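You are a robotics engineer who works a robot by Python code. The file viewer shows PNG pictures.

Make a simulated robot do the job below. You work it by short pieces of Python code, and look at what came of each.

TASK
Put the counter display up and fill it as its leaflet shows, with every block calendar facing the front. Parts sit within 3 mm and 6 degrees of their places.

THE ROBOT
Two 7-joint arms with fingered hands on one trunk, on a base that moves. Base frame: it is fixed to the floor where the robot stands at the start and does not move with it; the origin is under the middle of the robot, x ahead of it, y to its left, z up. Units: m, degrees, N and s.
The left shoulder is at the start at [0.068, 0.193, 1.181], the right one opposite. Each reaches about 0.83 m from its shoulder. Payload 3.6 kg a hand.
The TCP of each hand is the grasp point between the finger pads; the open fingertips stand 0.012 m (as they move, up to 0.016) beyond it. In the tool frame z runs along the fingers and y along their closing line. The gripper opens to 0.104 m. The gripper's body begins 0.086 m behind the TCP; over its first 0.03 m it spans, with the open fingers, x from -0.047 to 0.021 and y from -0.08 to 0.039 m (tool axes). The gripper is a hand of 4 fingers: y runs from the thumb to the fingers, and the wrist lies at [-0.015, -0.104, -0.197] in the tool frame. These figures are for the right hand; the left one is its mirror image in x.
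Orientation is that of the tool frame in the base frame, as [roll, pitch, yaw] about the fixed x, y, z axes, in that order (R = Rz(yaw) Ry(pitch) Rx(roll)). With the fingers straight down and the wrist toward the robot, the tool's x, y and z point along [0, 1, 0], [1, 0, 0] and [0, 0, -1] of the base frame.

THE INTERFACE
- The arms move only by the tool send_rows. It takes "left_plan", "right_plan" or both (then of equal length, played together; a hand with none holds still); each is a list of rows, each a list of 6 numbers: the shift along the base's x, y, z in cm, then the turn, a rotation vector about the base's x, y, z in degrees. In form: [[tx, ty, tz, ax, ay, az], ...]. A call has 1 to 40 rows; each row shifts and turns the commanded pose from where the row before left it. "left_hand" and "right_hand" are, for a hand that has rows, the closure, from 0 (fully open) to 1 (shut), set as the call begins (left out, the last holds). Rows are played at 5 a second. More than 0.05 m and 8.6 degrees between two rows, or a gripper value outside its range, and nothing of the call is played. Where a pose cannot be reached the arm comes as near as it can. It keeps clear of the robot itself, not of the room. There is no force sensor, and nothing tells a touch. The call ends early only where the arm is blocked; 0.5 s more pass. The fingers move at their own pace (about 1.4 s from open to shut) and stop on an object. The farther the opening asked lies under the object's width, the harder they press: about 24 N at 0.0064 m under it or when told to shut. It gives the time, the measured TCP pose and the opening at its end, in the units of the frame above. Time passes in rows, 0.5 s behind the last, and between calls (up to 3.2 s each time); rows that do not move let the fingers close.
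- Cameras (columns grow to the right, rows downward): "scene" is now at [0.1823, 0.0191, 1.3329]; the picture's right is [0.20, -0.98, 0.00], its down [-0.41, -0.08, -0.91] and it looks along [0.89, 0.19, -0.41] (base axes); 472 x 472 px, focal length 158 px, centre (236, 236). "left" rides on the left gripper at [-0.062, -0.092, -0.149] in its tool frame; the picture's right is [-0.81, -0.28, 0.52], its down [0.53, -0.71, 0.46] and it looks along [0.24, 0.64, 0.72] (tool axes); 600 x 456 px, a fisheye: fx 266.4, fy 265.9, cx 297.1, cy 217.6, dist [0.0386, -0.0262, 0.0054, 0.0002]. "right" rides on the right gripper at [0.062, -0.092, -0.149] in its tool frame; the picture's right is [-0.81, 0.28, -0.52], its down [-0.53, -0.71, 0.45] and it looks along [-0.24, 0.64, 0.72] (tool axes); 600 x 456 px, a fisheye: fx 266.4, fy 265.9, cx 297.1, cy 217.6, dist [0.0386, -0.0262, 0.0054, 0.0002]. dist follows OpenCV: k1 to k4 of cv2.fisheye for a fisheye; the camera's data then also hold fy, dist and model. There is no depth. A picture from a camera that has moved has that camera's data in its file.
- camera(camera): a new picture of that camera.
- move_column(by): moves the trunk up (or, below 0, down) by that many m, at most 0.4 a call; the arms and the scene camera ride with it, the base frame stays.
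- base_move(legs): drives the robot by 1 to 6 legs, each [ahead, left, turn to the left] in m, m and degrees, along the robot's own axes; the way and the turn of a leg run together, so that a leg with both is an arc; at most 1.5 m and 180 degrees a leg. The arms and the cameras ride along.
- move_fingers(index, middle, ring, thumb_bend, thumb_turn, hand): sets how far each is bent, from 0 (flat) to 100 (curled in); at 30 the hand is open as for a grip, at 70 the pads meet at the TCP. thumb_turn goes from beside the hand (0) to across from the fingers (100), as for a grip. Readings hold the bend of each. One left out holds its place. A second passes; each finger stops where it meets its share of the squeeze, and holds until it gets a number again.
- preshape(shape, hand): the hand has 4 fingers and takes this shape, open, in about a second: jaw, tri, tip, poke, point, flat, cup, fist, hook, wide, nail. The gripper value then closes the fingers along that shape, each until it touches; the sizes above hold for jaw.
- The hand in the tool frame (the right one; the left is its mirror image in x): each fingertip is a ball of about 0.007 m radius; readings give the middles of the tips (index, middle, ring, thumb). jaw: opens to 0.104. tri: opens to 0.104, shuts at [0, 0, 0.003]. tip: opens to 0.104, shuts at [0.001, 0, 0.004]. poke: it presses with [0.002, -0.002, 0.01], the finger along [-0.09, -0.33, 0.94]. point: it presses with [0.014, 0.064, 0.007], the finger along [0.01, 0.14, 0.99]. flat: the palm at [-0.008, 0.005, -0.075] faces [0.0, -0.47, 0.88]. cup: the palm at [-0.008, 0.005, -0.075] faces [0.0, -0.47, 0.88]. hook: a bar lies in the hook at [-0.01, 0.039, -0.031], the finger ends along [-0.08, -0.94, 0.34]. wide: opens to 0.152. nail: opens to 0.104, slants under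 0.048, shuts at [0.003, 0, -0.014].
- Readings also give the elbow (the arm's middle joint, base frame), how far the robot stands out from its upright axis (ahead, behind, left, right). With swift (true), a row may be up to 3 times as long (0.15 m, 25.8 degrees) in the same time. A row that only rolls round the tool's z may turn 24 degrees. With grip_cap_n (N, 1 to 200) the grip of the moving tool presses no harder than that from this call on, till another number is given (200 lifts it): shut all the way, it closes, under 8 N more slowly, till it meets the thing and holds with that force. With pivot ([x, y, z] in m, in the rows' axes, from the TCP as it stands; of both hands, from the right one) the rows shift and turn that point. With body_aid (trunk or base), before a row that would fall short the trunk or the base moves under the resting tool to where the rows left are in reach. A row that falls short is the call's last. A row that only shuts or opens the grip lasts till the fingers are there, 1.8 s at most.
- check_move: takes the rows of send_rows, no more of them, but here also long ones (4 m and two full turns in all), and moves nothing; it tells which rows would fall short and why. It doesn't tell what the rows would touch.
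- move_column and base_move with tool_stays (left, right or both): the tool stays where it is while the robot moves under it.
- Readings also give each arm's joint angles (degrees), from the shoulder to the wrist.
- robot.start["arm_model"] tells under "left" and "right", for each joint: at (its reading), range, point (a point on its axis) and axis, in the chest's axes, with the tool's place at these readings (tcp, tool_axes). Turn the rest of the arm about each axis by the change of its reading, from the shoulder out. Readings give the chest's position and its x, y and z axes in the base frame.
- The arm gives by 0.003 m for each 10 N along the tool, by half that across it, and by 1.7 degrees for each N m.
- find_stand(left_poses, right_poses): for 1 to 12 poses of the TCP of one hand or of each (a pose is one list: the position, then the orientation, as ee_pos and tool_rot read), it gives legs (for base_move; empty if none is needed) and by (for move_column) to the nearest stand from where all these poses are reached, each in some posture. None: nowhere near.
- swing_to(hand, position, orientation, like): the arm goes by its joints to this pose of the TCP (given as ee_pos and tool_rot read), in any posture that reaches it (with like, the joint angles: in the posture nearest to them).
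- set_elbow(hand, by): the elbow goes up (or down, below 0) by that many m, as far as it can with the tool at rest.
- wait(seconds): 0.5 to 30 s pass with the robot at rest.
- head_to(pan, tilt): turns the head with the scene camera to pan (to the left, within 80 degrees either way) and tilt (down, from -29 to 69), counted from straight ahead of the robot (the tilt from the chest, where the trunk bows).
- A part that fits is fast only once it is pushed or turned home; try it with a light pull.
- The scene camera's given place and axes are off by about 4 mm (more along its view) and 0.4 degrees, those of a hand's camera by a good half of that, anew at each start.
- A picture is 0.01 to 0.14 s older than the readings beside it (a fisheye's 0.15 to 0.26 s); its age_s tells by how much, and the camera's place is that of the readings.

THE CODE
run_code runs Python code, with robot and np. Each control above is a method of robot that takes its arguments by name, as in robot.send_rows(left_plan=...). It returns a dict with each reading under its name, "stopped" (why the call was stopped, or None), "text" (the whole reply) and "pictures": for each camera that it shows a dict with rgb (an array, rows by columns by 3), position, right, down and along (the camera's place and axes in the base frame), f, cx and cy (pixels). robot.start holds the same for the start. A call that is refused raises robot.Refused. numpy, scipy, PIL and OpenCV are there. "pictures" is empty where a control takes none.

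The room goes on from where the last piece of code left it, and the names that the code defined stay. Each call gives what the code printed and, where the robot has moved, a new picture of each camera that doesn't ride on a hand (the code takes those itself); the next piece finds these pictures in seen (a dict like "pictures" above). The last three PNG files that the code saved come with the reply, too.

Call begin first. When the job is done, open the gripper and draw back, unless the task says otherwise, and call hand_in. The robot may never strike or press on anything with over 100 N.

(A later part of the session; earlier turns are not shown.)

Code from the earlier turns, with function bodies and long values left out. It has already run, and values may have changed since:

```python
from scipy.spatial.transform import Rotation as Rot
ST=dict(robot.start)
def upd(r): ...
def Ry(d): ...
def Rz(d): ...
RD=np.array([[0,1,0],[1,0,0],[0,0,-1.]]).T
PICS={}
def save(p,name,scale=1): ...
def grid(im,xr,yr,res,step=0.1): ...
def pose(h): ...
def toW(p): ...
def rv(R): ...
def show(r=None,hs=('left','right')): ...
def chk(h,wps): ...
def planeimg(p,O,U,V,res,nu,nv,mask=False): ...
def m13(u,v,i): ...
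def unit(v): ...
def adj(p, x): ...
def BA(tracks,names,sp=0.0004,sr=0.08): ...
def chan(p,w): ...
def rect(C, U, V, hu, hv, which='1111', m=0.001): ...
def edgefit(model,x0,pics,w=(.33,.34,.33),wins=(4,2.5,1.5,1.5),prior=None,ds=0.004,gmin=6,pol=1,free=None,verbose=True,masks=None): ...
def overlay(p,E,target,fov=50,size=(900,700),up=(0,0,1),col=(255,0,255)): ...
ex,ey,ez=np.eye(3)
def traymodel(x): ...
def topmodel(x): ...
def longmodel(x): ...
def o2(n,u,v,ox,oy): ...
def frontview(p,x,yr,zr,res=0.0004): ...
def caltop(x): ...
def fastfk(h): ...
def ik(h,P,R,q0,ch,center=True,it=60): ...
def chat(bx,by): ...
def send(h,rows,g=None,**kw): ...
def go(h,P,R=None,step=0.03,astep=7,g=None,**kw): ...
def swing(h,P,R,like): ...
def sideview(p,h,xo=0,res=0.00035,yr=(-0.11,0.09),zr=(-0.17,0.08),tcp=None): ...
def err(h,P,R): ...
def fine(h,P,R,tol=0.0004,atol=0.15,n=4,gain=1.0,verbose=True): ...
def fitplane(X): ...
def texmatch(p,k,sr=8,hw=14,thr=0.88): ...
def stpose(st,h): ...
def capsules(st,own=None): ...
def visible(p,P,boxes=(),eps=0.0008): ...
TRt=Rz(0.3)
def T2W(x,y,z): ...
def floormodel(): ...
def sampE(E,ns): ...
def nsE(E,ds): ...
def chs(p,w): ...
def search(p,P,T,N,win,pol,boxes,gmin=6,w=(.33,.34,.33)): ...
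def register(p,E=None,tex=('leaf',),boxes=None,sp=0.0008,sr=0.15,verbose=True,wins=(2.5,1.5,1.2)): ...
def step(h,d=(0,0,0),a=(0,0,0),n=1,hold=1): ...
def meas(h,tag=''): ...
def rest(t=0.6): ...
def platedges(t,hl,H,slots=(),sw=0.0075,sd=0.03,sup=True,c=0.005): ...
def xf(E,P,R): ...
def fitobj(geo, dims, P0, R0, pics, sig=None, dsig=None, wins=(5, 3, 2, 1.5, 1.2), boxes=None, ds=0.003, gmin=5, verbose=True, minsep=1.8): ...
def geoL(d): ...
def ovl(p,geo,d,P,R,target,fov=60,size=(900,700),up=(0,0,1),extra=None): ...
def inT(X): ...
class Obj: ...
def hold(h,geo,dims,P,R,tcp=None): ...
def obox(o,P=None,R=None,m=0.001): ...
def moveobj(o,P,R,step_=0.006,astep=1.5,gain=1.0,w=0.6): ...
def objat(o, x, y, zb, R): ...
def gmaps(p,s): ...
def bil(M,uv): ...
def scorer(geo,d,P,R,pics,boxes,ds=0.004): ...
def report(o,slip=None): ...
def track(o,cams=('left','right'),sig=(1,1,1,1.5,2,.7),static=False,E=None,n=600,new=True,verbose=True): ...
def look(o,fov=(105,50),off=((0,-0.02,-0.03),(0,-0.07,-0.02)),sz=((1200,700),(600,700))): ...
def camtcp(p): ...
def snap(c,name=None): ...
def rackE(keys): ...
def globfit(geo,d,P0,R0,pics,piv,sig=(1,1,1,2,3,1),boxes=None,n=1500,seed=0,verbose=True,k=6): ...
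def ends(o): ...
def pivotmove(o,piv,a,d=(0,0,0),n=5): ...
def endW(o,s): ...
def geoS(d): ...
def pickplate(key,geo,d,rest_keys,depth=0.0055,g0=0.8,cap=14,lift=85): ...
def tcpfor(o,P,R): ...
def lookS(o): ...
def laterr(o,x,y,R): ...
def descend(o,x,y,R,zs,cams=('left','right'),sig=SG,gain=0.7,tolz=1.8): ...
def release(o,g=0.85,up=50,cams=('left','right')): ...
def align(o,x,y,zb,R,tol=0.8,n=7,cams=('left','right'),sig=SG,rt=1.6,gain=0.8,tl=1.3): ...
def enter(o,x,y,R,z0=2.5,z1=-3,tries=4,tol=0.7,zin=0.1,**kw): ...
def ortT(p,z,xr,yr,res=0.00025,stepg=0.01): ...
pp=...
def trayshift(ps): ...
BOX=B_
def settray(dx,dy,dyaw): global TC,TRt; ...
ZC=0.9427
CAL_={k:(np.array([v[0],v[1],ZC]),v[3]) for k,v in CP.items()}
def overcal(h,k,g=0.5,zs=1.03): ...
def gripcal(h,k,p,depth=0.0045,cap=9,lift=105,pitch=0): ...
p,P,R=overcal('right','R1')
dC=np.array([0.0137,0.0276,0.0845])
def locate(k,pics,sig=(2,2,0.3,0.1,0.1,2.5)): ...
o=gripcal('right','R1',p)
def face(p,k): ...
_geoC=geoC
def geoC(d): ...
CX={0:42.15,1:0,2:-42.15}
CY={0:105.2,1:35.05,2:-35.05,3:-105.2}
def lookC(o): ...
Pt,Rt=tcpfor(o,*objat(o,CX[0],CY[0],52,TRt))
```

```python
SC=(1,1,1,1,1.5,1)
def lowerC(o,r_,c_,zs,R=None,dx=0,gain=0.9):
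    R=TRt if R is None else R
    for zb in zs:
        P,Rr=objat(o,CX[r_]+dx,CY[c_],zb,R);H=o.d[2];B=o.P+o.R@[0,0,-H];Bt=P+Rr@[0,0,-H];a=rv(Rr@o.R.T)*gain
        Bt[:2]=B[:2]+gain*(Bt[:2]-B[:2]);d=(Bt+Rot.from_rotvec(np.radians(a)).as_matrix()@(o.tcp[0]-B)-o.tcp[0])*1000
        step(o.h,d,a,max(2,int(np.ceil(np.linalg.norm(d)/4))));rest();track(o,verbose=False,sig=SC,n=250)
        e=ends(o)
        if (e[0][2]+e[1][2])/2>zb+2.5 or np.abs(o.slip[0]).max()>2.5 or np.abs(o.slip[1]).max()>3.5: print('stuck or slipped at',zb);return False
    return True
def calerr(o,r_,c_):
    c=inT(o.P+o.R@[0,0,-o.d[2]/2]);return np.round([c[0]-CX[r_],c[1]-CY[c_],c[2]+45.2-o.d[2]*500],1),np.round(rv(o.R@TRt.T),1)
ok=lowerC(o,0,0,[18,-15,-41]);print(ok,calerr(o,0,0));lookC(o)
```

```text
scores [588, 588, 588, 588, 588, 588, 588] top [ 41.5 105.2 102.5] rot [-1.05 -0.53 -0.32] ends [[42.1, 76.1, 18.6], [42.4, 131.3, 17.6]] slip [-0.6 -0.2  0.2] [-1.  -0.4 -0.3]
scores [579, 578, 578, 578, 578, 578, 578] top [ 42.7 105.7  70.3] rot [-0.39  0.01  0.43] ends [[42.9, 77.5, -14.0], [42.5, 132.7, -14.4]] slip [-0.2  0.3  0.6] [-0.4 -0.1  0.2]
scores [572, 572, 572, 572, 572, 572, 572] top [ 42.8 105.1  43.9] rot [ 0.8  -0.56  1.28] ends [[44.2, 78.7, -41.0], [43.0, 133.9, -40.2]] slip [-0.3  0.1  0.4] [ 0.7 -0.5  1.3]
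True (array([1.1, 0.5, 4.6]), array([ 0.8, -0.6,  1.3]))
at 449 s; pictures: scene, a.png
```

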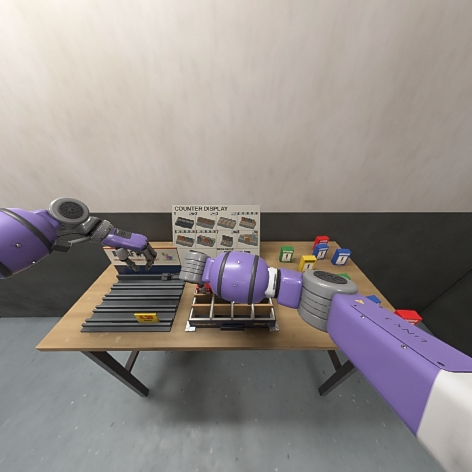

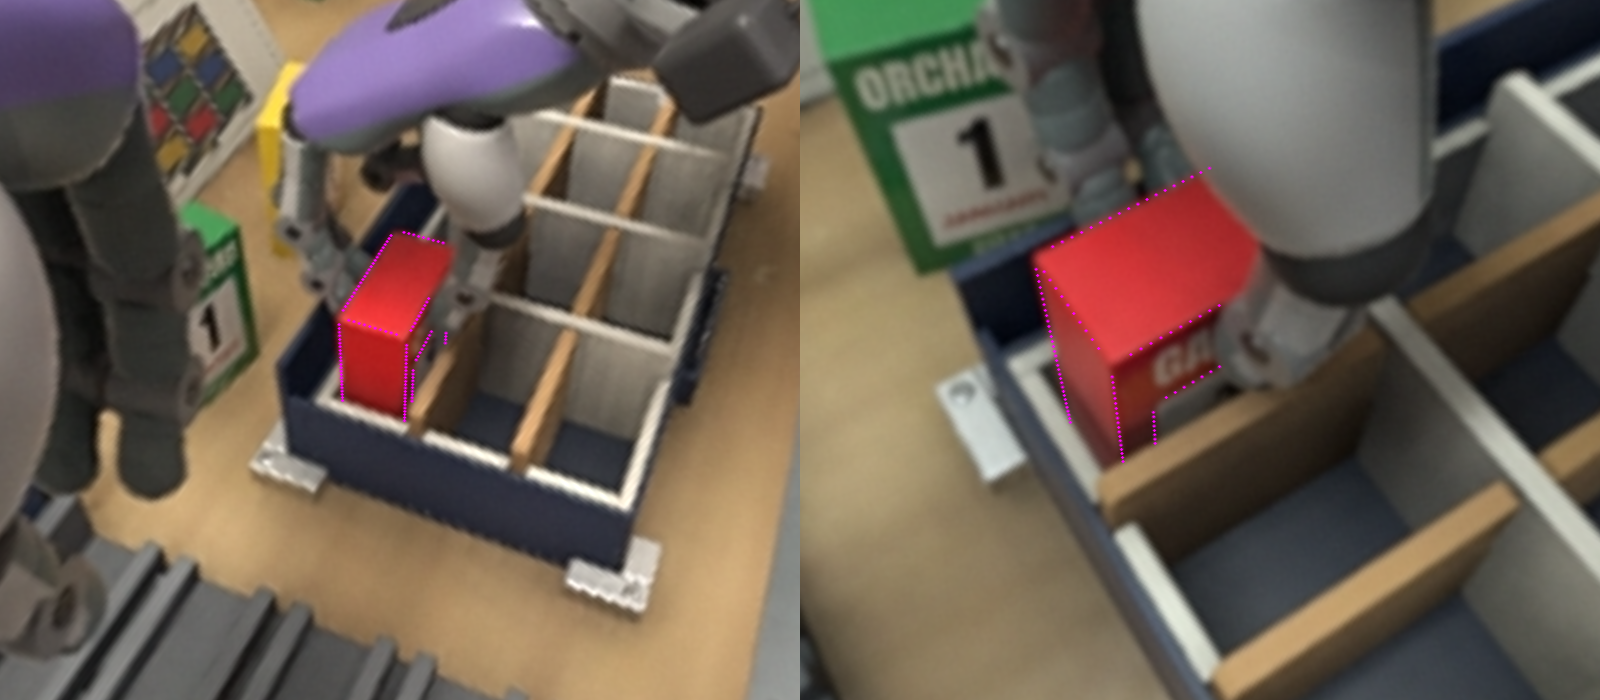

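```python
ok=lowerC(o,0,0,[-45.4],dx=0.6);print(ok,calerr(o,0,0))
send('right',[[0]*6],g=0.69);rest();print(ST['right_gripper_width'],ST['right_fingertips'])
track(o,static=True,verbose=False,sig=SC,n=250);print(calerr(o,0,0))
step('right',(0,0,16),n=4);step('right',(0,0,30),n=3);rest();track(o,static=True,verbose=False,sig=SC,n=250);print(calerr(o,0,0));lookC(o)
PL={};PL[0,0]=o;BOX['c00']=obox(o,m=0)
```

```text
scores [573, 573, 573, 573, 572, 572, 570] top [ 41.8 104.6  40.2] rot [ 0.32 -0.16  0.52] ends [[42.2, 77.5, -44.5], [41.7, 132.7, -44.2]] slip [ 0.  -0.1  0.1] [ 0.2 -0.1  0.2]
True (array([-0.3, -0.3,  0.9]), array([ 0.3, -0.2,  0.5]))
0.0327 [[0.0093, 0.0231, 0.0041], [-0.0085, 0.0235, 0.004], [-0.0249, -0.0069, -0.0548], [0.0, -0.0252, 0.0027]]
scores [576, 576, 575, 575, 575, 575, 575] top [ 41.4 105.2  41.1] rot [ 0.41 -0.09  0.4 ] ends [[41.8, 78.2, -43.6], [41.4, 133.4, -43.2]] slip [-0.4  0.1  1.8] [ 0.1  0.  -0. ]
(array([-0.6,  0.3,  1.8]), array([ 0.4, -0.1,  0.4]))
scores [557, 554, 553, 551, 551, 551, 551] top [ 42.8 104.6  39.1] rot [-0.67 -3.51 -0.01] ends [[47.9, 76.0, -45.0], [48.0, 131.2, -45.6]] slip [  1.3  -0.3 -47.9] [-1.  -3.4 -0.4]
(array([ 3.2, -1.1, -0.2]), array([-0.7, -3.5, -0. ]))
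at 455 s; pictures: scene, a.png
```

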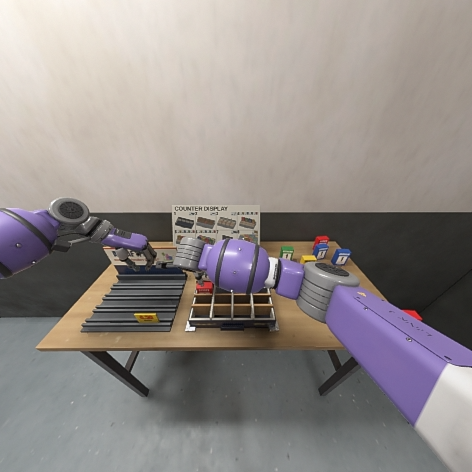

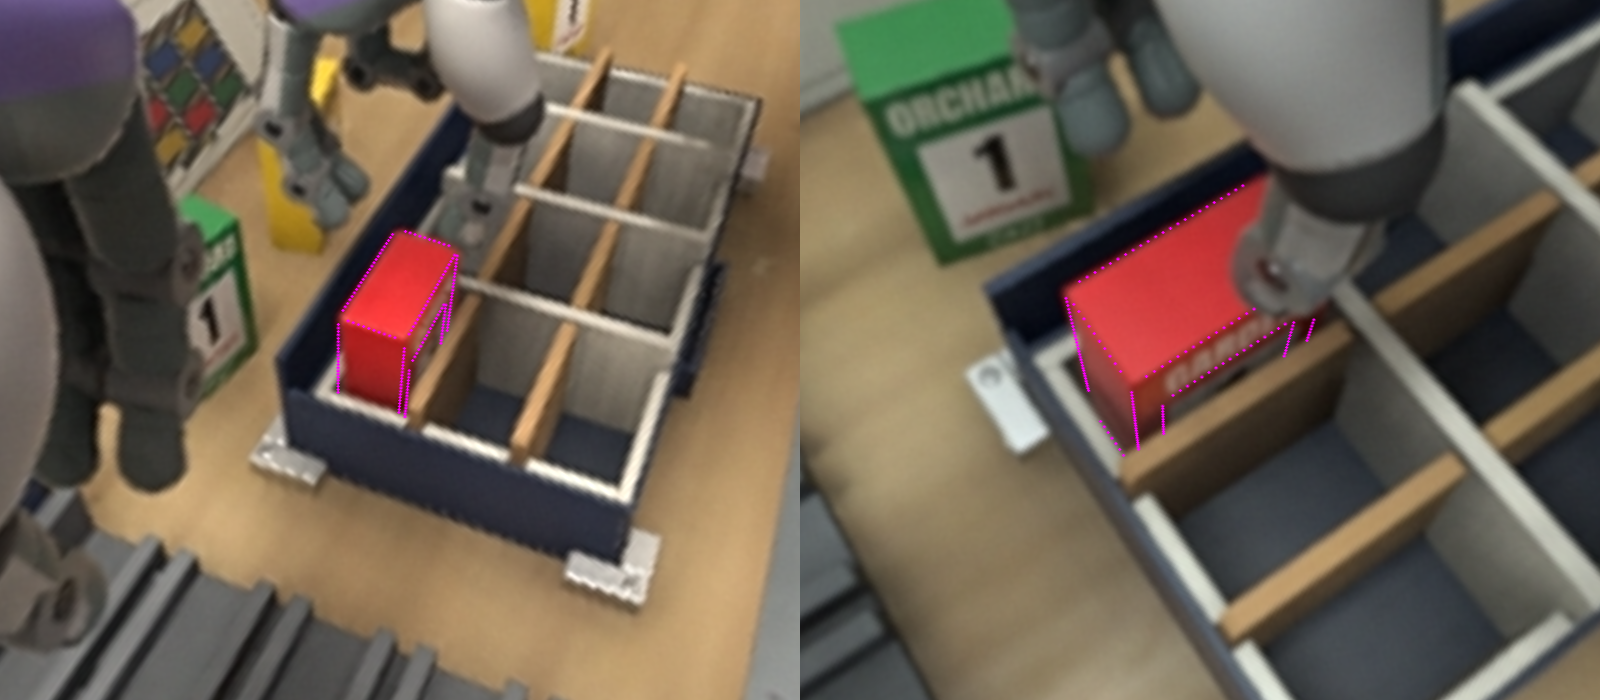

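```python
ZT=0.9075-0.0452+dC[2]
def standing(o,pics=None,key=None,sig=(1.2,1.2,0.1,.05,.05,1.5)):
    pics=list(o.pics.values()) if pics is None else pics;bx=[b for n,b in BOX.items() if n!=key]
    P=np.r_[o.P[:2],ZT];R=Rz(rv(o.R)[2]);sc=scorer(geoC,dC,P,R,pics,bx);best=[]
    for dx in(-3,-1.5,0,1.5,3):
        for dy in(-3,-1.5,0,1.5,3):
            for a in(-2.5,0,2.5): best.append((sc(P+[dx/1000,dy/1000,0],Rz(a)@R,1.0),dx,dy,a))
    best.sort(reverse=True);res=[]
    for s,dx,dy,a in best[:3]:
        P1,R1,_=fitobj(geoC,dC,P+[dx/1000,dy/1000,0],Rz(a)@R,pics,sig=[.003,.003,.0002,.02,.02,3],wins=(1.8,1.2),boxes=bx,verbose=False);res.append((sc(P1,R1,0.6),P1,R1))
    res.sort(key=lambda r:-r[0]);o.score,o.P,o.R=res[0];return o
standing(o,key='c00');print(o.score,calerr(o,0,0));del BOX['c00'];lookC(o);BOX['c00']=obox(o,m=0)
```

```text
0.5605188598290788 (array([ 0.1, -0.1,  1. ]), array([ 0. , -0. ,  0.3]))
at 455 s; pictures: a.png
```

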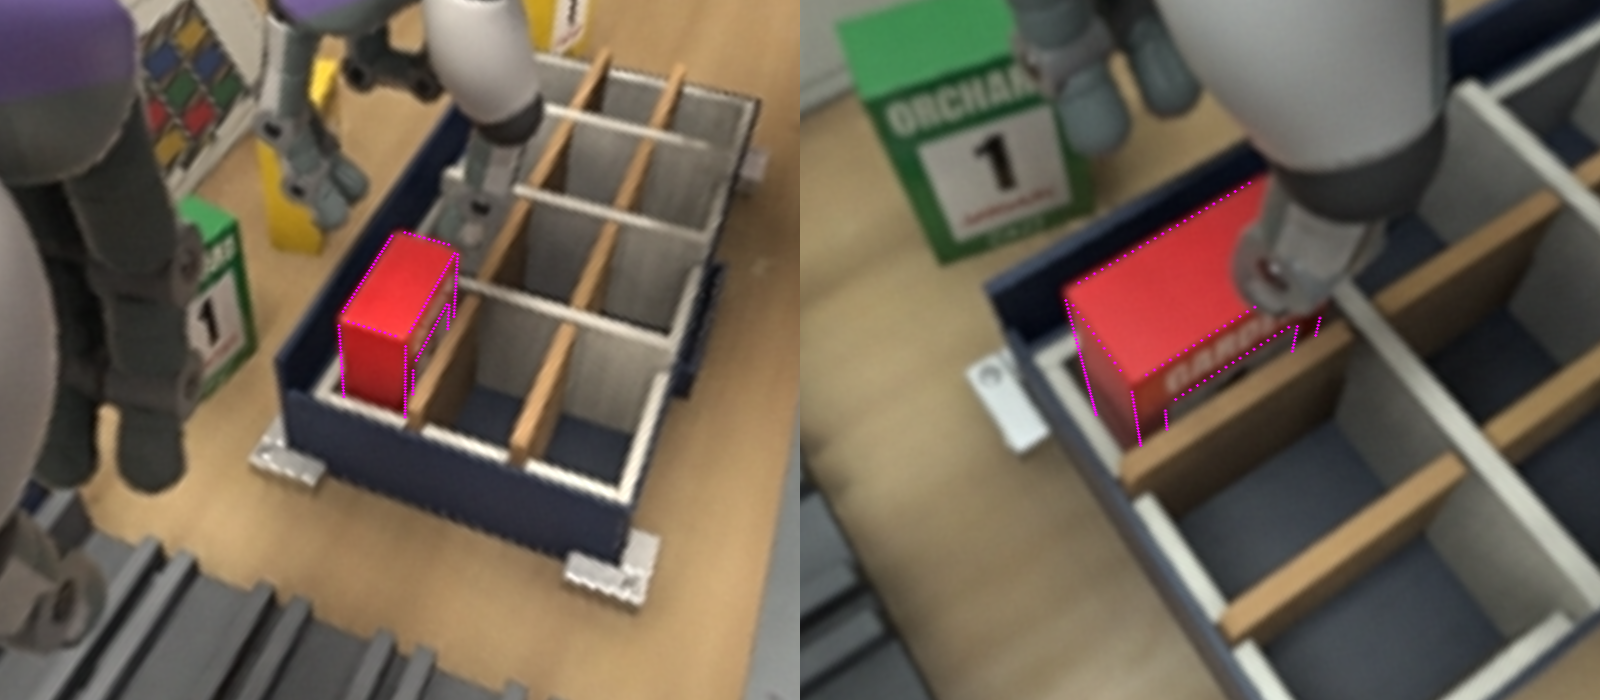

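```python
ZT=0.948
def observer(h,y):
    # h = watching hand; y = W position of the cell
    if h=='right': go('right',[0.60,y-0.20,1.05],Rz(62)@RD)
    else: go('left',[0.60,min(y+0.20,0.43),1.06],Rz(-68)@RD)
def carry(o,r_,c_,dx=0):
    Pt,Rt=tcpfor(o,*objat(o,CX[r_]+dx,CY[c_],54,TRt));t=chk(o.h,[(Pt,Rt)])
    if not t.startswith('every'): print(t);return False
    go(o.h,Pt,Rt,step=0.025,astep=5);rest();track(o,sig=(1.5,1.5,1.5,2,2,2),verbose=False);return True
def finish(o,r_,c_,g=0.69):
    send(o.h,[[0]*6],g=g);rest();step(o.h,(0,0,16),n=4);step(o.h,(0,0,34),n=3);rest()
    bx=list(BOX.values())+[obox(o,m=0.002)];o.pics={c:register(snap(c),boxes=bx,verbose=False,sp=0.0015,sr=0.25) for c in('left','right')}
    standing(o);print('FINAL',r_,c_,round(o.score,3),calerr(o,r_,c_));lookC(o);PL[r_,c_]=o;BOX[f'c{r_}{c_}']=obox(o,m=0)
step('right',(0,0,40),n=2);observer('right',0.178)
go('left',[0.62,0.30,1.06],Rz(-20)@RD)
p,P,R=overcal('left','G1');save(ovl(p,geoC,dC,P,R,P+[0,0,-0.03],60,(900,700)),'b');show()
o=gripcal('left','G1',p)
if carry(o,0,1,0.6): lookC(o)
```

```text
reg left edges 192 0.22 tex 113 0.11 dTCP [ 1.44 -0.06 -0.57] [ 0.01  0.01 -0.01]
scores [532, 532, 532, 532, 532] fit n,med [(135, 0.16)]
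G1 [0.715  0.2588 0.9427] [ -0.     0.   -12.35] moved [0.3 0.8 0. ]
left [0.7139 0.2572 0.9728] rot [  0.1  -0.3 -11.2] w 0.0512 q [80.6, 36.2, -78.2, 83.9, 47.9, -57.3, 43.4] el [0.4  0.48 1.19]
right [ 0.5999 -0.0208  1.0495] rot [ 0.  -0.5 61.6] w 0.0327 q [80.3, 54.1, -68.2, 101.7, 89.8, -60.2, -19.9] el [ 0.33 -0.3   1.23]
base [0.1231 0.1279 0.    ] chest [0.1242 0.1288 1.2955] t 463.1
grip err [-0.2474 -0.9863  0.1046]
0.0233 [[-0.0089, 0.0178, 0.0041], [0.0074, 0.0182, 0.0034], [0.0245, -0.0072, -0.0616], [0.0004, -0.0202, 0.0027]]
scores [612, 612, 612, 612, 612, 612, 553] top [138.9 115.3 141.6] rot [  1.22  -1.74 -11.22] ends [[136.3, 89.7, 56.5], [147.0, 143.9, 57.9]] slip [-4.2  0.3  0.9] [ 1.  -1.9  1.2]
inhand [-1.6224 -4.0665 -5.8623] [-1.4219  1.2583 -1.5109]
scores [551, 551, 551, 551, 551, 551, 551] top [ 42.5  35.9 137.2] rot [ 0.31  0.06 -0.32] ends [[42.2, 8.7, 52.6], [42.5, 63.9, 52.9]] slip [-0.  -0.1  0.1] [ 0.2  0.  -0.2]
at 474 s; pictures: scene, b.png, a.png
```

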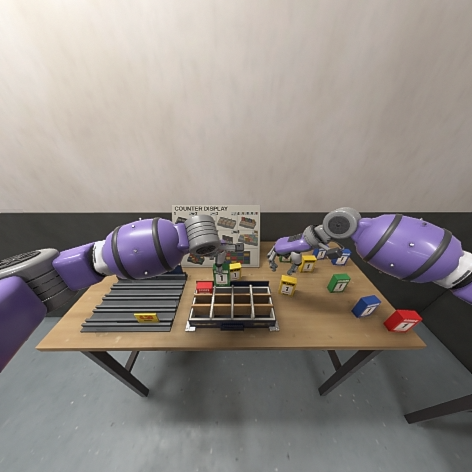

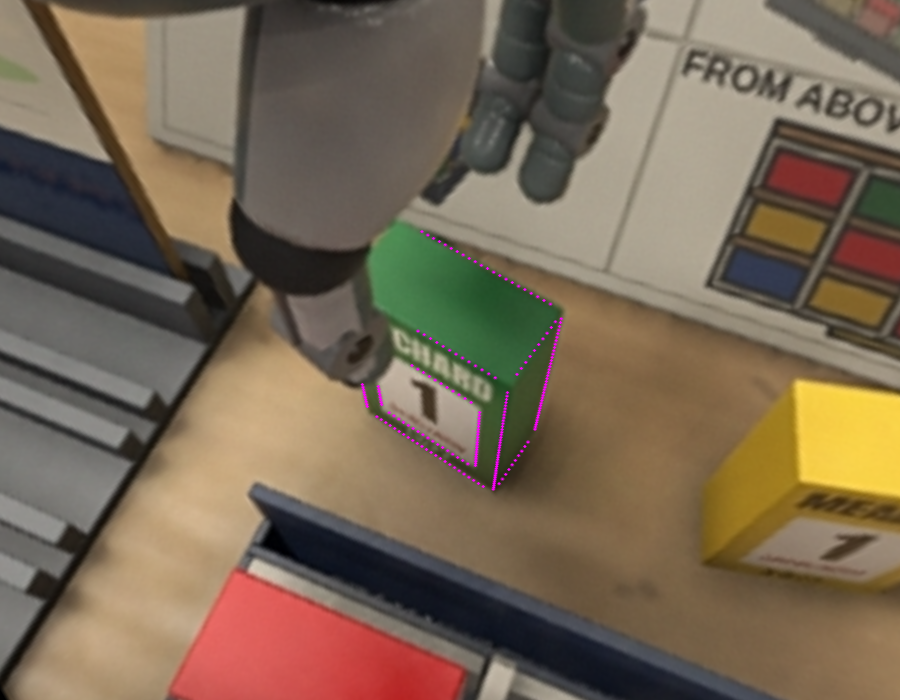

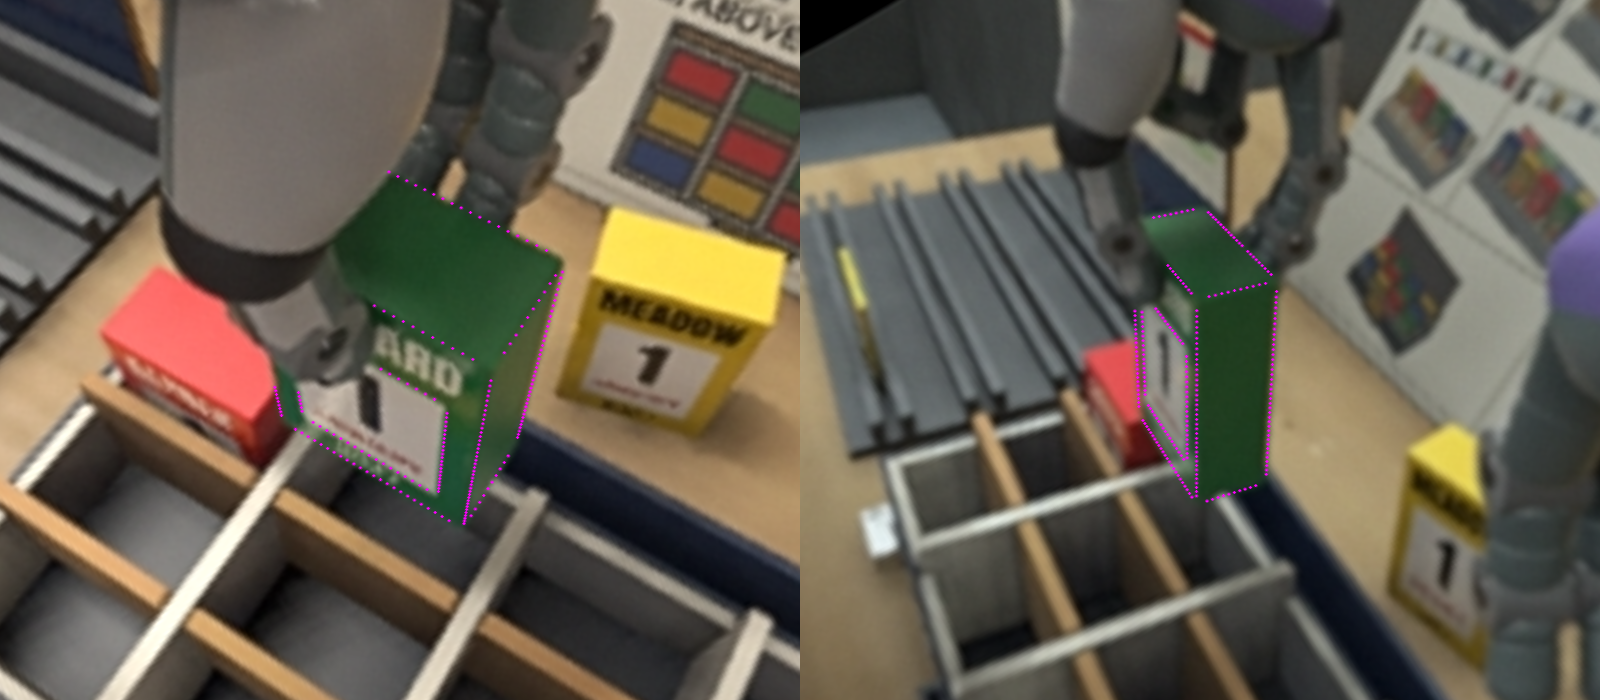

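```python
ok=lowerC(o,0,1,[18,-15,-39,-44.4],dx=0.6);print(ok,calerr(o,0,1))
if ok: finish(o,0,1,g=0.64)
```

```text
scores [534, 534, 534, 534, 534, 534, 533] top [ 42.4  36.3 102.4] rot [-1.55 -0.33 -2.31] ends [[41.7, 6.4, 18.7], [44.0, 61.5, 17.2]] slip [-0.5  1.1 -0.1] [-1.3 -0.5 -2.5]
scores [504, 503, 503, 503, 503, 502, 502] top [42.8 34.  69.8] rot [ 0.48 -0.49  1.14] ends [[44.0, 7.1, -14.9], [43.0, 62.3, -14.5]] slip [-0.2 -1.1  0.4] [ 0.8 -0.3  1.4]
scores [445, 445, 445, 445, 445, 445, 445] top [42.6 34.  45.8] rot [ 0.55 -0.4   0.14] ends [[43.3, 7.2, -38.9], [43.2, 62.4, -38.4]] slip [-0.4 -0.3  1. ] [ 0.5 -0.4 -0. ]
scores [425, 424, 424, 424, 424, 424, 423] top [42.5 34.3 41.8] rot [-0.22 -0.01  0.42] ends [[42.7, 6.4, -42.6], [42.3, 61.6, -42.8]] slip [-0.2 -0.2  0.4] [-0.2 -0.   0.3]
True (array([ 0.3, -0.9,  2.5]), array([-0.2, -0. ,  0.4]))
FINAL 0 1 0.511 (array([ 0.1, -1.2,  2.4]), array([0. , 0. , 0.2]))
at 487 s; pictures: scene, a.png
```

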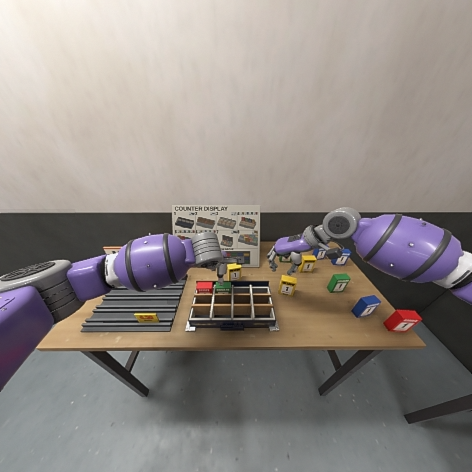

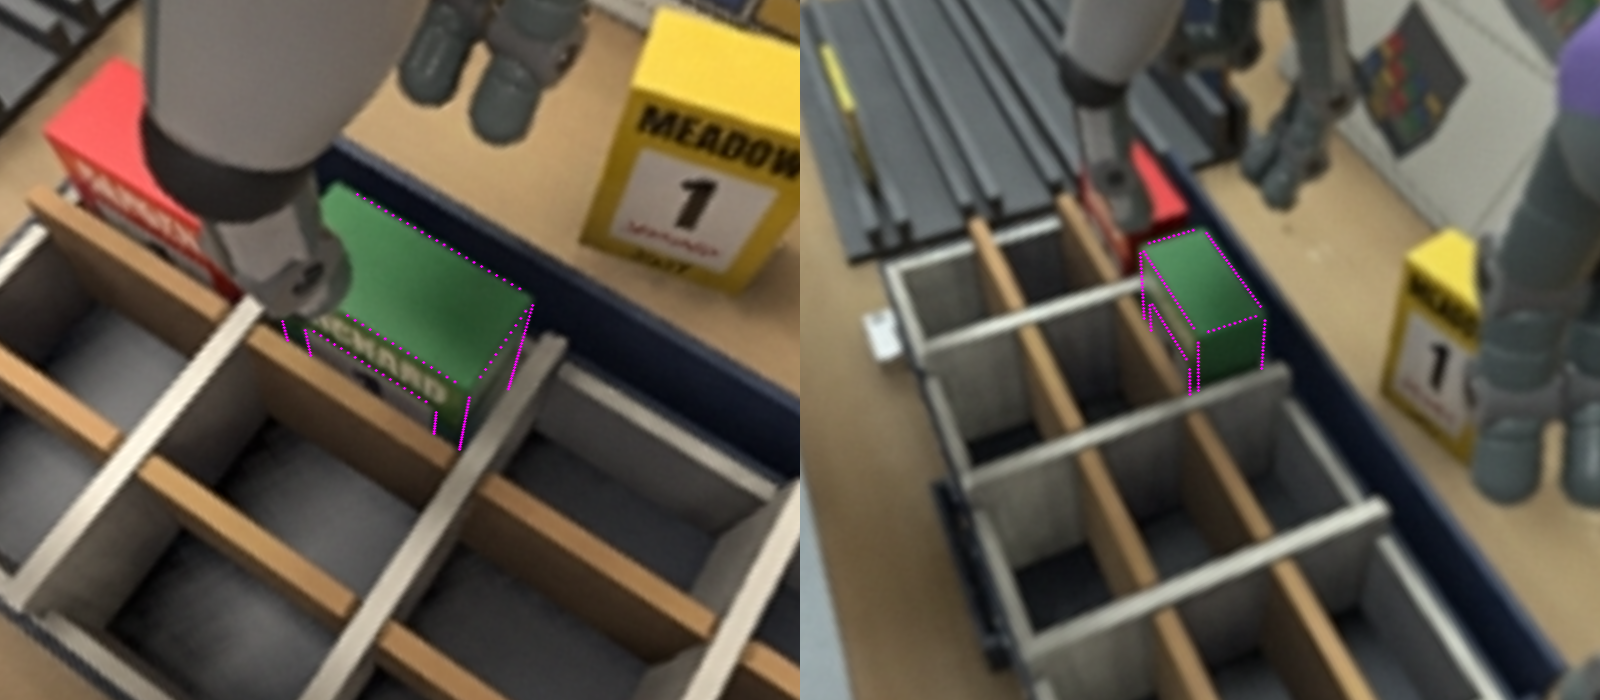

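```python
step('left',(0,0,40),n=2);observer('left',0.108)
p,P,R=overcal('right','B3');save(ovl(p,geoC,dC,P,R,P+[0,0,-0.03],60,(900,700)),'b');show()
o=gripcal('right','B3',p)
if carry(o,0,2,0.6):
    ok=lowerC(o,0,2,[18,-15,-39,-44],dx=0.6);print(ok,calerr(o,0,2))
    if ok: finish(o,0,2,g=0.64)
```

```text
reg right edges 108 0.44 tex 11 0.16 dTCP [-1.43 -0.12 -0.05] [-0.03  0.09 -0.02]
scores [492, 492, 492, 492, 492] fit n,med [(131, 0.18)]
B3 [ 0.5573 -0.3352  0.9427] [ 0.    0.   10.68] moved [-0.9 -0.6  0. ]
left [0.5994 0.307  1.06  ] rot [  0.2   0.1 -68.4] w 0.0372 q [84.3, 56.6, -71.4, 96.9, 100.2, -62.8, -34.0] el [0.33 0.57 1.24]
right [ 0.5595 -0.3331  0.973 ] rot [-0.1 -0.  12.2] w 0.0506 q [62.2, 85.8, -69.3, 92.6, 91.6, -34.1, -8.8] el [ 0.19 -0.38  1.27]
base [0.1231 0.1279 0.    ] chest [0.1242 0.1283 1.2966] t 495.4
grip err [-0.4216 -0.228  -0.1648]
0.0242 [[0.0094, 0.0184, 0.0041], [-0.0088, 0.0176, 0.0046], [-0.0246, -0.0055, -0.0646], [0.0, -0.0208, 0.0028]]
scores [531, 531, 531, 531, 531, 531, 531] top [ -18.8 -478.8  141.5] rot [ 0.51 -0.82 10.68] ends [[-12.5, -505.0, 56.8], [-22.8, -450.8, 57.3]] slip [-2.3  0.3  1. ] [ 0.6 -0.7  0.2]
inhand [ 0.4733 -2.6828 -5.7095] [-1.0552  0.4873  0.2915]
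scores [552, 552, 552, 552, 552, 552, 552] top [ 43.  -34.6 136.9] rot [0.44 0.49 1.16] ends [[42.8, -61.5, 52.2], [41.7, -6.3, 52.7]] slip [ 0.7 -0.4 -1.4] [0.2 0.4 1.4]
scores [547, 547, 547, 547, 547, 547, 547] top [ 43.1 -34.9 102.3] rot [-1.65  0.33 -1.23] ends [[42.0, -65.0, 18.7], [43.1, -9.8, 17.1]] slip [ 0.   0.7 -0.2] [-1.9  0.1 -1.3]
scores [544, 542, 542, 542, 542, 541, 541] top [ 44.1 -35.1  70.1] rot [-0.61  0.46  0.43] ends [[43.6, -63.6, -14.1], [43.2, -8.4, -14.7]] slip [ 0.3 -0.1 -0.3] [-0.1  0.6  0.9]
scores [513, 513, 513, 511, 511, 510, 510] top [ 41.7 -34.6  45.5] rot [-0.75 -0.91  0.92] ends [[43.5, -63.2, -38.6], [42.7, -8.1, -39.4]] slip [-0.1  0.1  0.4] [-0.7 -0.9  0.4]
scores [516, 516, 516, 516, 516, 516, 516] top [ 42.6 -35.2  40.8] rot [0.87 0.45 1.45] ends [[42.6, -61.5, -44.1], [41.2, -6.3, -43.2]] slip [-0.2 -0.3  0. ] [0.9 0.6 1.5]
True (array([0.1, 0.5, 1.5]), array([0.9, 0.5, 1.4]))
FINAL 0 2 0.554 (array([ 0.1, -0. , -0.4]), array([-0. , -0. ,  1.5]))
at 523 s; pictures: scene, b.png, a.png
```

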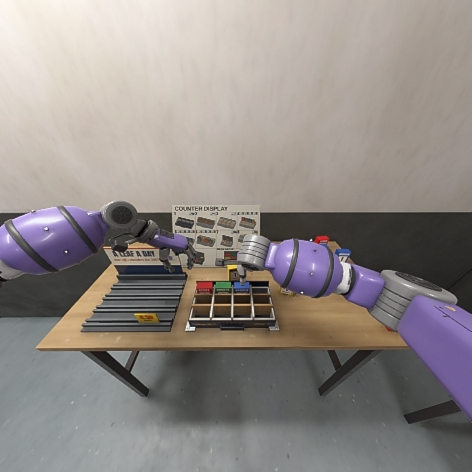

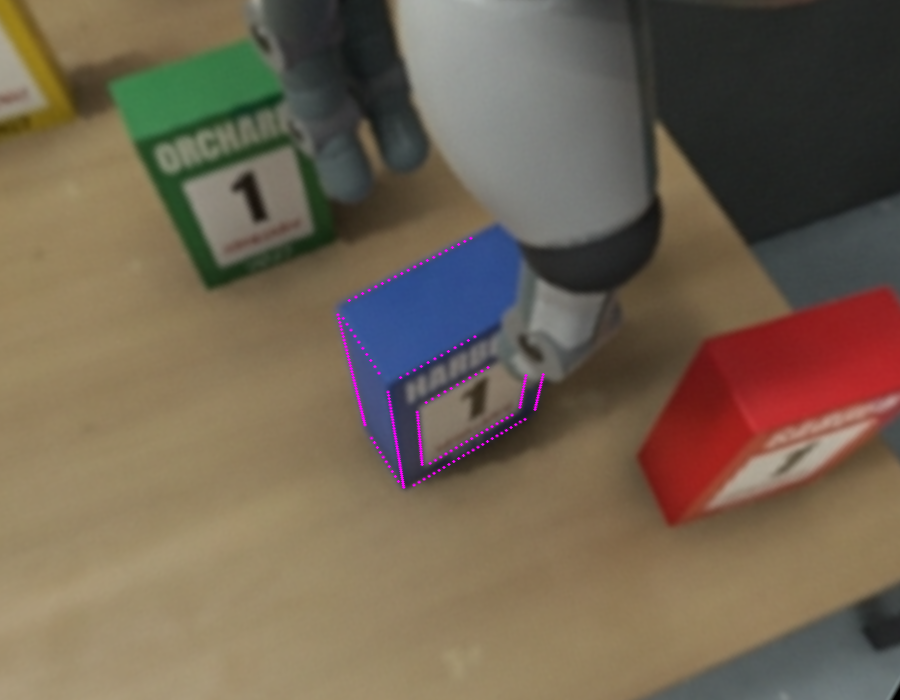

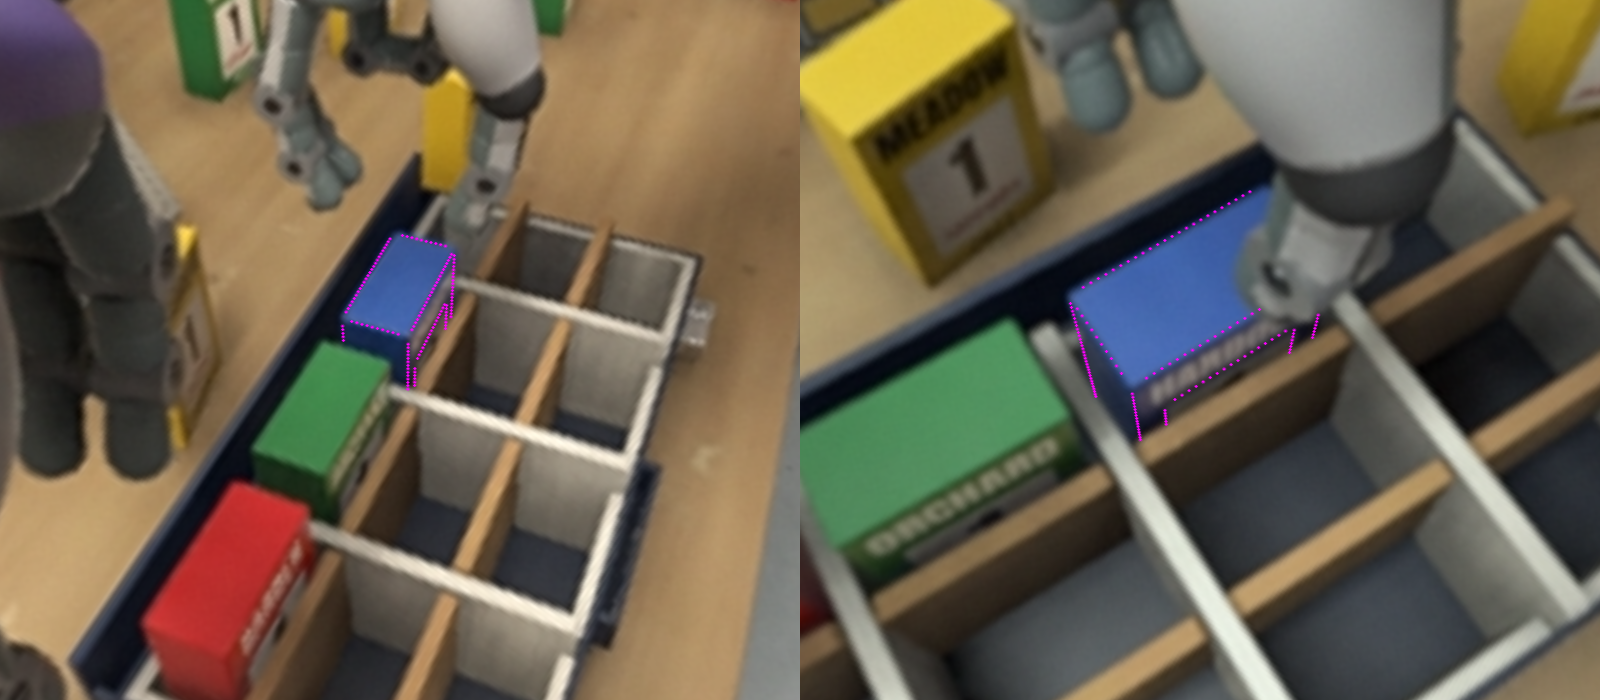

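```python
step('right',(0,0,30),n=2);observer('left',0.04)
p,P,R=overcal('right','Y2')
o=gripcal('right','Y2',p,depth=0.0012)
LEAN=2.3
if carry(o,0,3,0.4):
    ok=lowerC(o,0,3,[18,-15],dx=0.4) and lowerC(o,0,3,[-37,-42.8],R=TRt@Ry(-LEAN),dx=0.4);print(ok,calerr(o,0,3),o.p*1000,ST['right_bend'],ST['right_fingertips']);lookC(o)
```

```text
reg right edges 167 0.11 tex 48 0.1 dTCP [ 0.82  0.57 -0.71] [ 0.19  0.12 -0.04]
scores [464, 464, 464, 464, 464] fit n,med [(143, 0.19)]
Y2 [ 0.6467 -0.0766  0.9427] [  0.     0.   -16.91] moved [-1.1  1.4  0. ]
grip err [ 0.8596 -0.293  -0.7933]
0.0219 [[0.0078, 0.0182, 0.0038], [-0.0088, 0.0188, 0.0044], [-0.0251, -0.0054, -0.065], [-0.0005, -0.0197, 0.0027]]
scores [495, 495, 495, 495, 495, 495, 396] top [  71.3 -218.5  143.1] rot [ -0.15  -0.53 -17.46] ends [[63.8, -245.2, 58.7], [80.4, -192.5, 58.6]] slip [-3.7  1.4  2.3] [-0.3 -0.7 -0.5]
inhand [ 0.257  -3.0924 -2.8741] [-0.6847  0.1739  0.338 ]
scores [526, 526, 526, 526, 526, 526, 526] top [  41.7 -105.   134.8] rot [-0.13  0.66 -0.48] ends [[40.5, -132.8, 50.4], [40.9, -77.6, 50.2]] slip [ 1.9 -0.6 -2.7] [-0.1  0.7 -0.2]
scores [543, 543, 543, 543, 543, 543, 543] top [  44.3 -105.   101.9] rot [-0.08  0.16  0.35] ends [[44.2, -132.7, 17.4], [43.9, -77.6, 17.3]] slip [-0. -0.  0.] [0.  0.  0.3]
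scores [529, 528, 528, 528, 528, 527, 527] top [  41.7 -104.2   69.6] rot [-0.51 -0.93  1.58] ends [[43.9, -132.5, -14.7], [42.3, -77.3, -15.2]] slip [-0.1  0.3  0.3] [-0.4 -1.1  1.2]
scores [520, 520, 520, 520, 519, 519, 519] top [  38.9 -105.6   47.4] rot [-0.68 -4.76 -0.73] ends [[45.5, -134.3, -36.5], [46.2, -79.1, -37.1]] slip [-0.1 -0.2  0.1] [-0.6 -2.5 -0.8]
scores [545, 545, 545, 545, 545, 545, 538] top [  39.7 -105.    42. ] rot [ 0.5  -2.33 -0.94] ends [[42.7, -131.9, -42.7], [43.6, -76.7, -42.2]] slip [-0.3  0.1  0.2] [ 0.4  0.3 -0.4]
True (array([-0.7,  0.6,  2.7]), array([ 0.5, -2.3, -0.9])) [-0.1357 -1.821  -0.7717] [61.0, 62.0, 100.0, 61.0, 100.0] [[0.0078, 0.0182, 0.0038], [-0.0088, 0.0188, 0.0044], [-0.0255, -0.0043, -0.0662], [0.0004, -0.0214, 0.0023]]
at 548 s; pictures: scene, a.png
```

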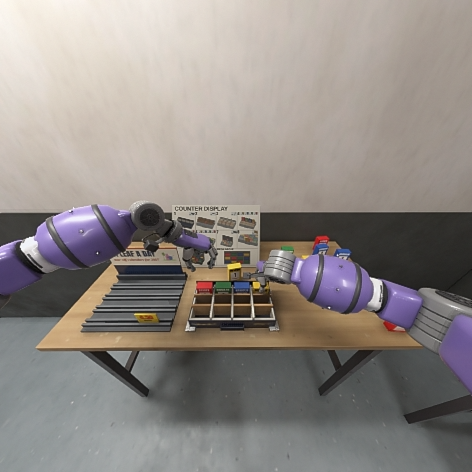

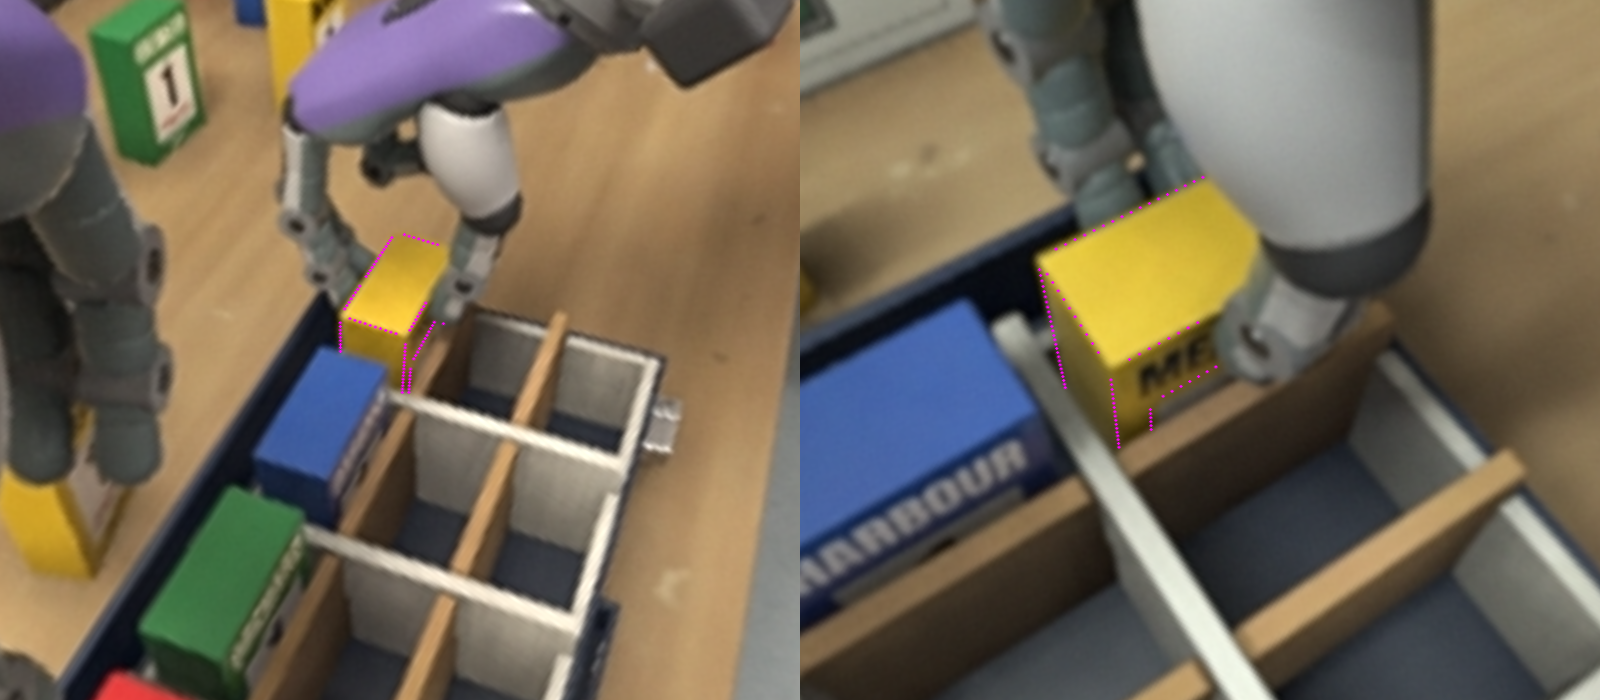

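```python
print(rv(o.tcp[1]@RD.T),rv(o.r@RD))
r=upd(robot.move_fingers(thumb_bend=52,hand='right'));print(ST['right_bend'],ST['right_fingertips']);rest()
track(o,static=True,verbose=False,sig=SC,n=250);print(calerr(o,0,3))
step('right',(0,0,14),n=7);step('right',(0,0,34),n=3);rest()
def final(o,r_,c_):
    bx=list(BOX.values())+[obox(o,m=0.002)];o.pics={c:register(snap(c),boxes=bx,verbose=False,sp=0.0015,sr=0.25) for c in('left','right')}
    o.P=T2W(CX[r_]/1000,CY[c_]/1000,ZT);o.R=TRt;standing(o);print('FINAL',r_,c_,round(o.score,3),calerr(o,r_,c_));lookC(o);PL[r_,c_]=o;BOX[f'c{r_}{c_}']=obox(o,m=0)
final(o,0,3)
```

```text
[ 1.1513  0.9464 -0.5703] [-3.2855 -0.6275  0.2521]
[61.0, 62.0, 100.0, 53.0, 100.0] [[0.0078, 0.0182, 0.0038], [-0.0088, 0.0188, 0.0044], [-0.0255, -0.0043, -0.0662], [-0.0015, -0.0331, 0.0032]]
scores [575, 575, 575, 575, 574, 574, 571] top [  37.6 -104.3   38.8] rot [-0.6  -2.65 -0.42] ends [[41.2, -132.8, -45.3], [41.7, -77.6, -45.8]] slip [-2.1  0.6 -3.4] [-1.1 -0.3  0.5]
(array([-2.6,  0.4, -0.4]), array([-0.6, -2.7, -0.4]))
FINAL 0 3 0.563 (array([-4.4,  1. ,  0. ]), array([-0. , -0. ,  0.5]))
at 553 s; pictures: scene, a.png
```

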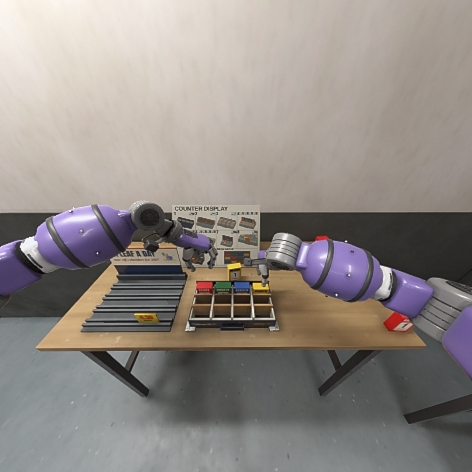

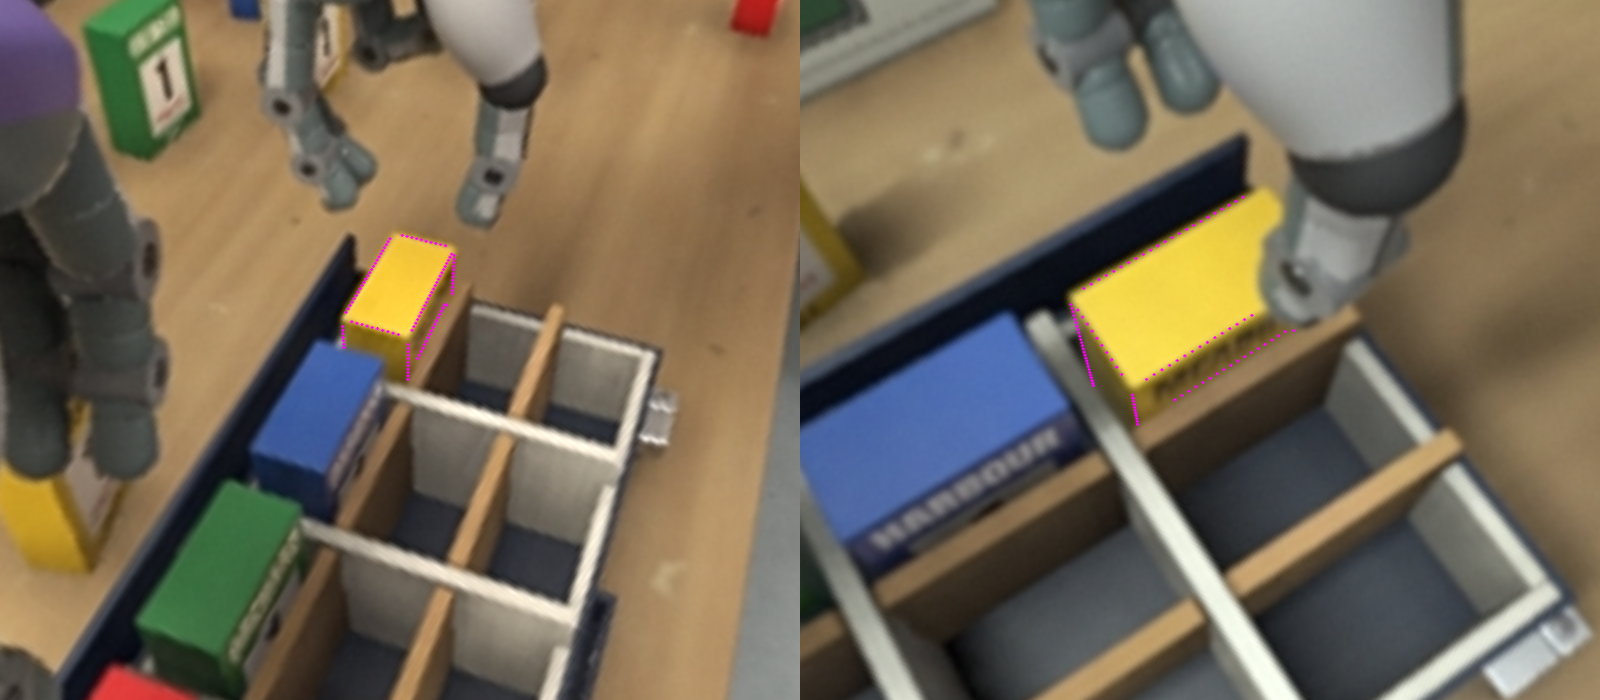

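```python
def regrip(h,r_,c_,depth=0.0012,g=0.62,lift=75,dx=0):
    o0=PL[r_,c_];P=np.r_[o0.P[:2],0.9478];R=Rz(rv(o0.R)[2]);Rg=R@RD;Pg=P+[dx/1000,0,-depth]
    upd(robot.preshape(shape='tri',hand=h));send(h,[[0]*6],g=g)
    go(h,Pg+[0,0,0.025],Rg,step=0.01);rest();p=register(snap(h),verbose=False)
    step(h,(Pg-p['tcp'][0])*1000,rv(Rg@p['tcp'][1].T),n=6);rest()
    q_=register(snap(h),verbose=False);e=(Pg-q_['tcp'][0])*1000;print('grip err',e)
    if np.abs(e).max()>1.2: step(h,e*0.9,n=2);rest()
    send(h,[[0]*6],g=1.0,grip_cap_n=9);rest();print(ST[h+'_gripper_width'])
    del BOX[f'c{r_}{c_}'];q_=register(snap(h),verbose=False);o=hold(h,geoC,dC,P,R,q_['tcp'])
    step(h,(0,0,lift),n=int(lift/5));rest();track(o,sig=(1.5,1.5,1.5,1.5,1.5,1.5),verbose=False);print('inhand',o.p*1000,rv(o.r@RD));return o
def trackC(o,cams=('left','right')):
    # inside the cell: the lean in the hand is kept as measured in free air
    Pt,Rt=pose(o.h);bx=list(BOX.values());b2=bx+[obox(o,Pt+Rt@o.p,Rt@o.r,0.002)]
    o.pics={c:register(snap(c),boxes=b2,verbose=False,sp=0.0015,sr=0.25) for c in cams};Pt,Rt=o.pics[o.h]['tcp'];P0=Pt+Rt@o.p;R0=Rt@o.r;pics=list(o.pics.values())
    sc=scorer(o.geo,o.d,P0,R0,pics,bx);res=[]
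    for d,a in[((0,0,0),(0,0,0)),((0,0,0),(1.5,0,-1.5)),((0,0,0),(-1.5,0,1.5)),((0,0,0),(1.5,0,1.5)),((0,0,0),(-1.5,0,-1.5)),((0,0,1.5),(0,0,0)),((1.2,0,0),(0,0,0)),((-1.2,0,0),(0,0,0))]:
        P,R,_=fitobj(o.geo,o.d,P0+np.array(d)/1000,Rot.from_rotvec(np.radians(a)).as_matrix()@R0,pics,sig=[.001,.001,.001,0.5,0.02,1],wins=(1.8,1.2),boxes=bx,verbose=False)
        res.append((sc(P,R,0.6)-0.003*np.sum(((P-P0)*1000)**2)-0.001*np.sum(rv(R@R0.T)**2),P,R))
    res.sort(key=lambda r:-r[0]);o.score,P,R=res[0];o.slip=((P-P0)*1000,rv(R@R0.T));o.p,o.r,o.P,o.R,o.tcp=Rt.T@(P-Pt),Rt.T@R,P,R,(Pt,Rt)
    print('score',round(o.score,3),end=' ');report(o,o.slip);return o
def lowerC(o,r_,c_,zs,R=None,dx=0,gain=0.9):
    R=TRt if R is None else R
    for zb in zs:
        P,Rr=objat(o,CX[r_]+dx,CY[c_],zb,R);H=o.d[2];B=o.P+o.R@[0,0,-H];Bt=P+Rr@[0,0,-H];a=rv(Rr@o.R.T)*gain
        Bt[:2]=B[:2]+gain*(Bt[:2]-B[:2]);d=(Bt+Rot.from_rotvec(np.radians(a)).as_matrix()@(o.tcp[0]-B)-o.tcp[0])*1000
        step(o.h,d,a,max(2,int(np.ceil(np.linalg.norm(d)/4))));rest()
        if zb>10: track(o,verbose=False,sig=SC,n=250)
        else: trackC(o)
        e=ends(o)
        if (e[0][2]+e[1][2])/2>zb+2.5 or np.abs(o.slip[0]).max()>2.5 or np.abs(o.slip[1]).max()>3.5: print('stuck or slipped at',zb);return False
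    return True
o=regrip('right',0,3);lookC(o)
```

```text
grip err [-0.0782 -0.5357 -0.1018]
0.024
scores [553, 553, 553, 553, 553, 553, 553] top [  37.5 -104.2  112.4] rot [-0.31  0.13  0.18] ends [[37.4, -132.2, 28.1], [37.3, -77.0, 27.8]] slip [-0.3  0.2 -2.1] [-0.2  0.1 -0.4]
inhand [-0.1837 -0.6123  0.8645] [-0.1779 -0.2706  0.332 ]
at 566 s; pictures: scene, a.png
```

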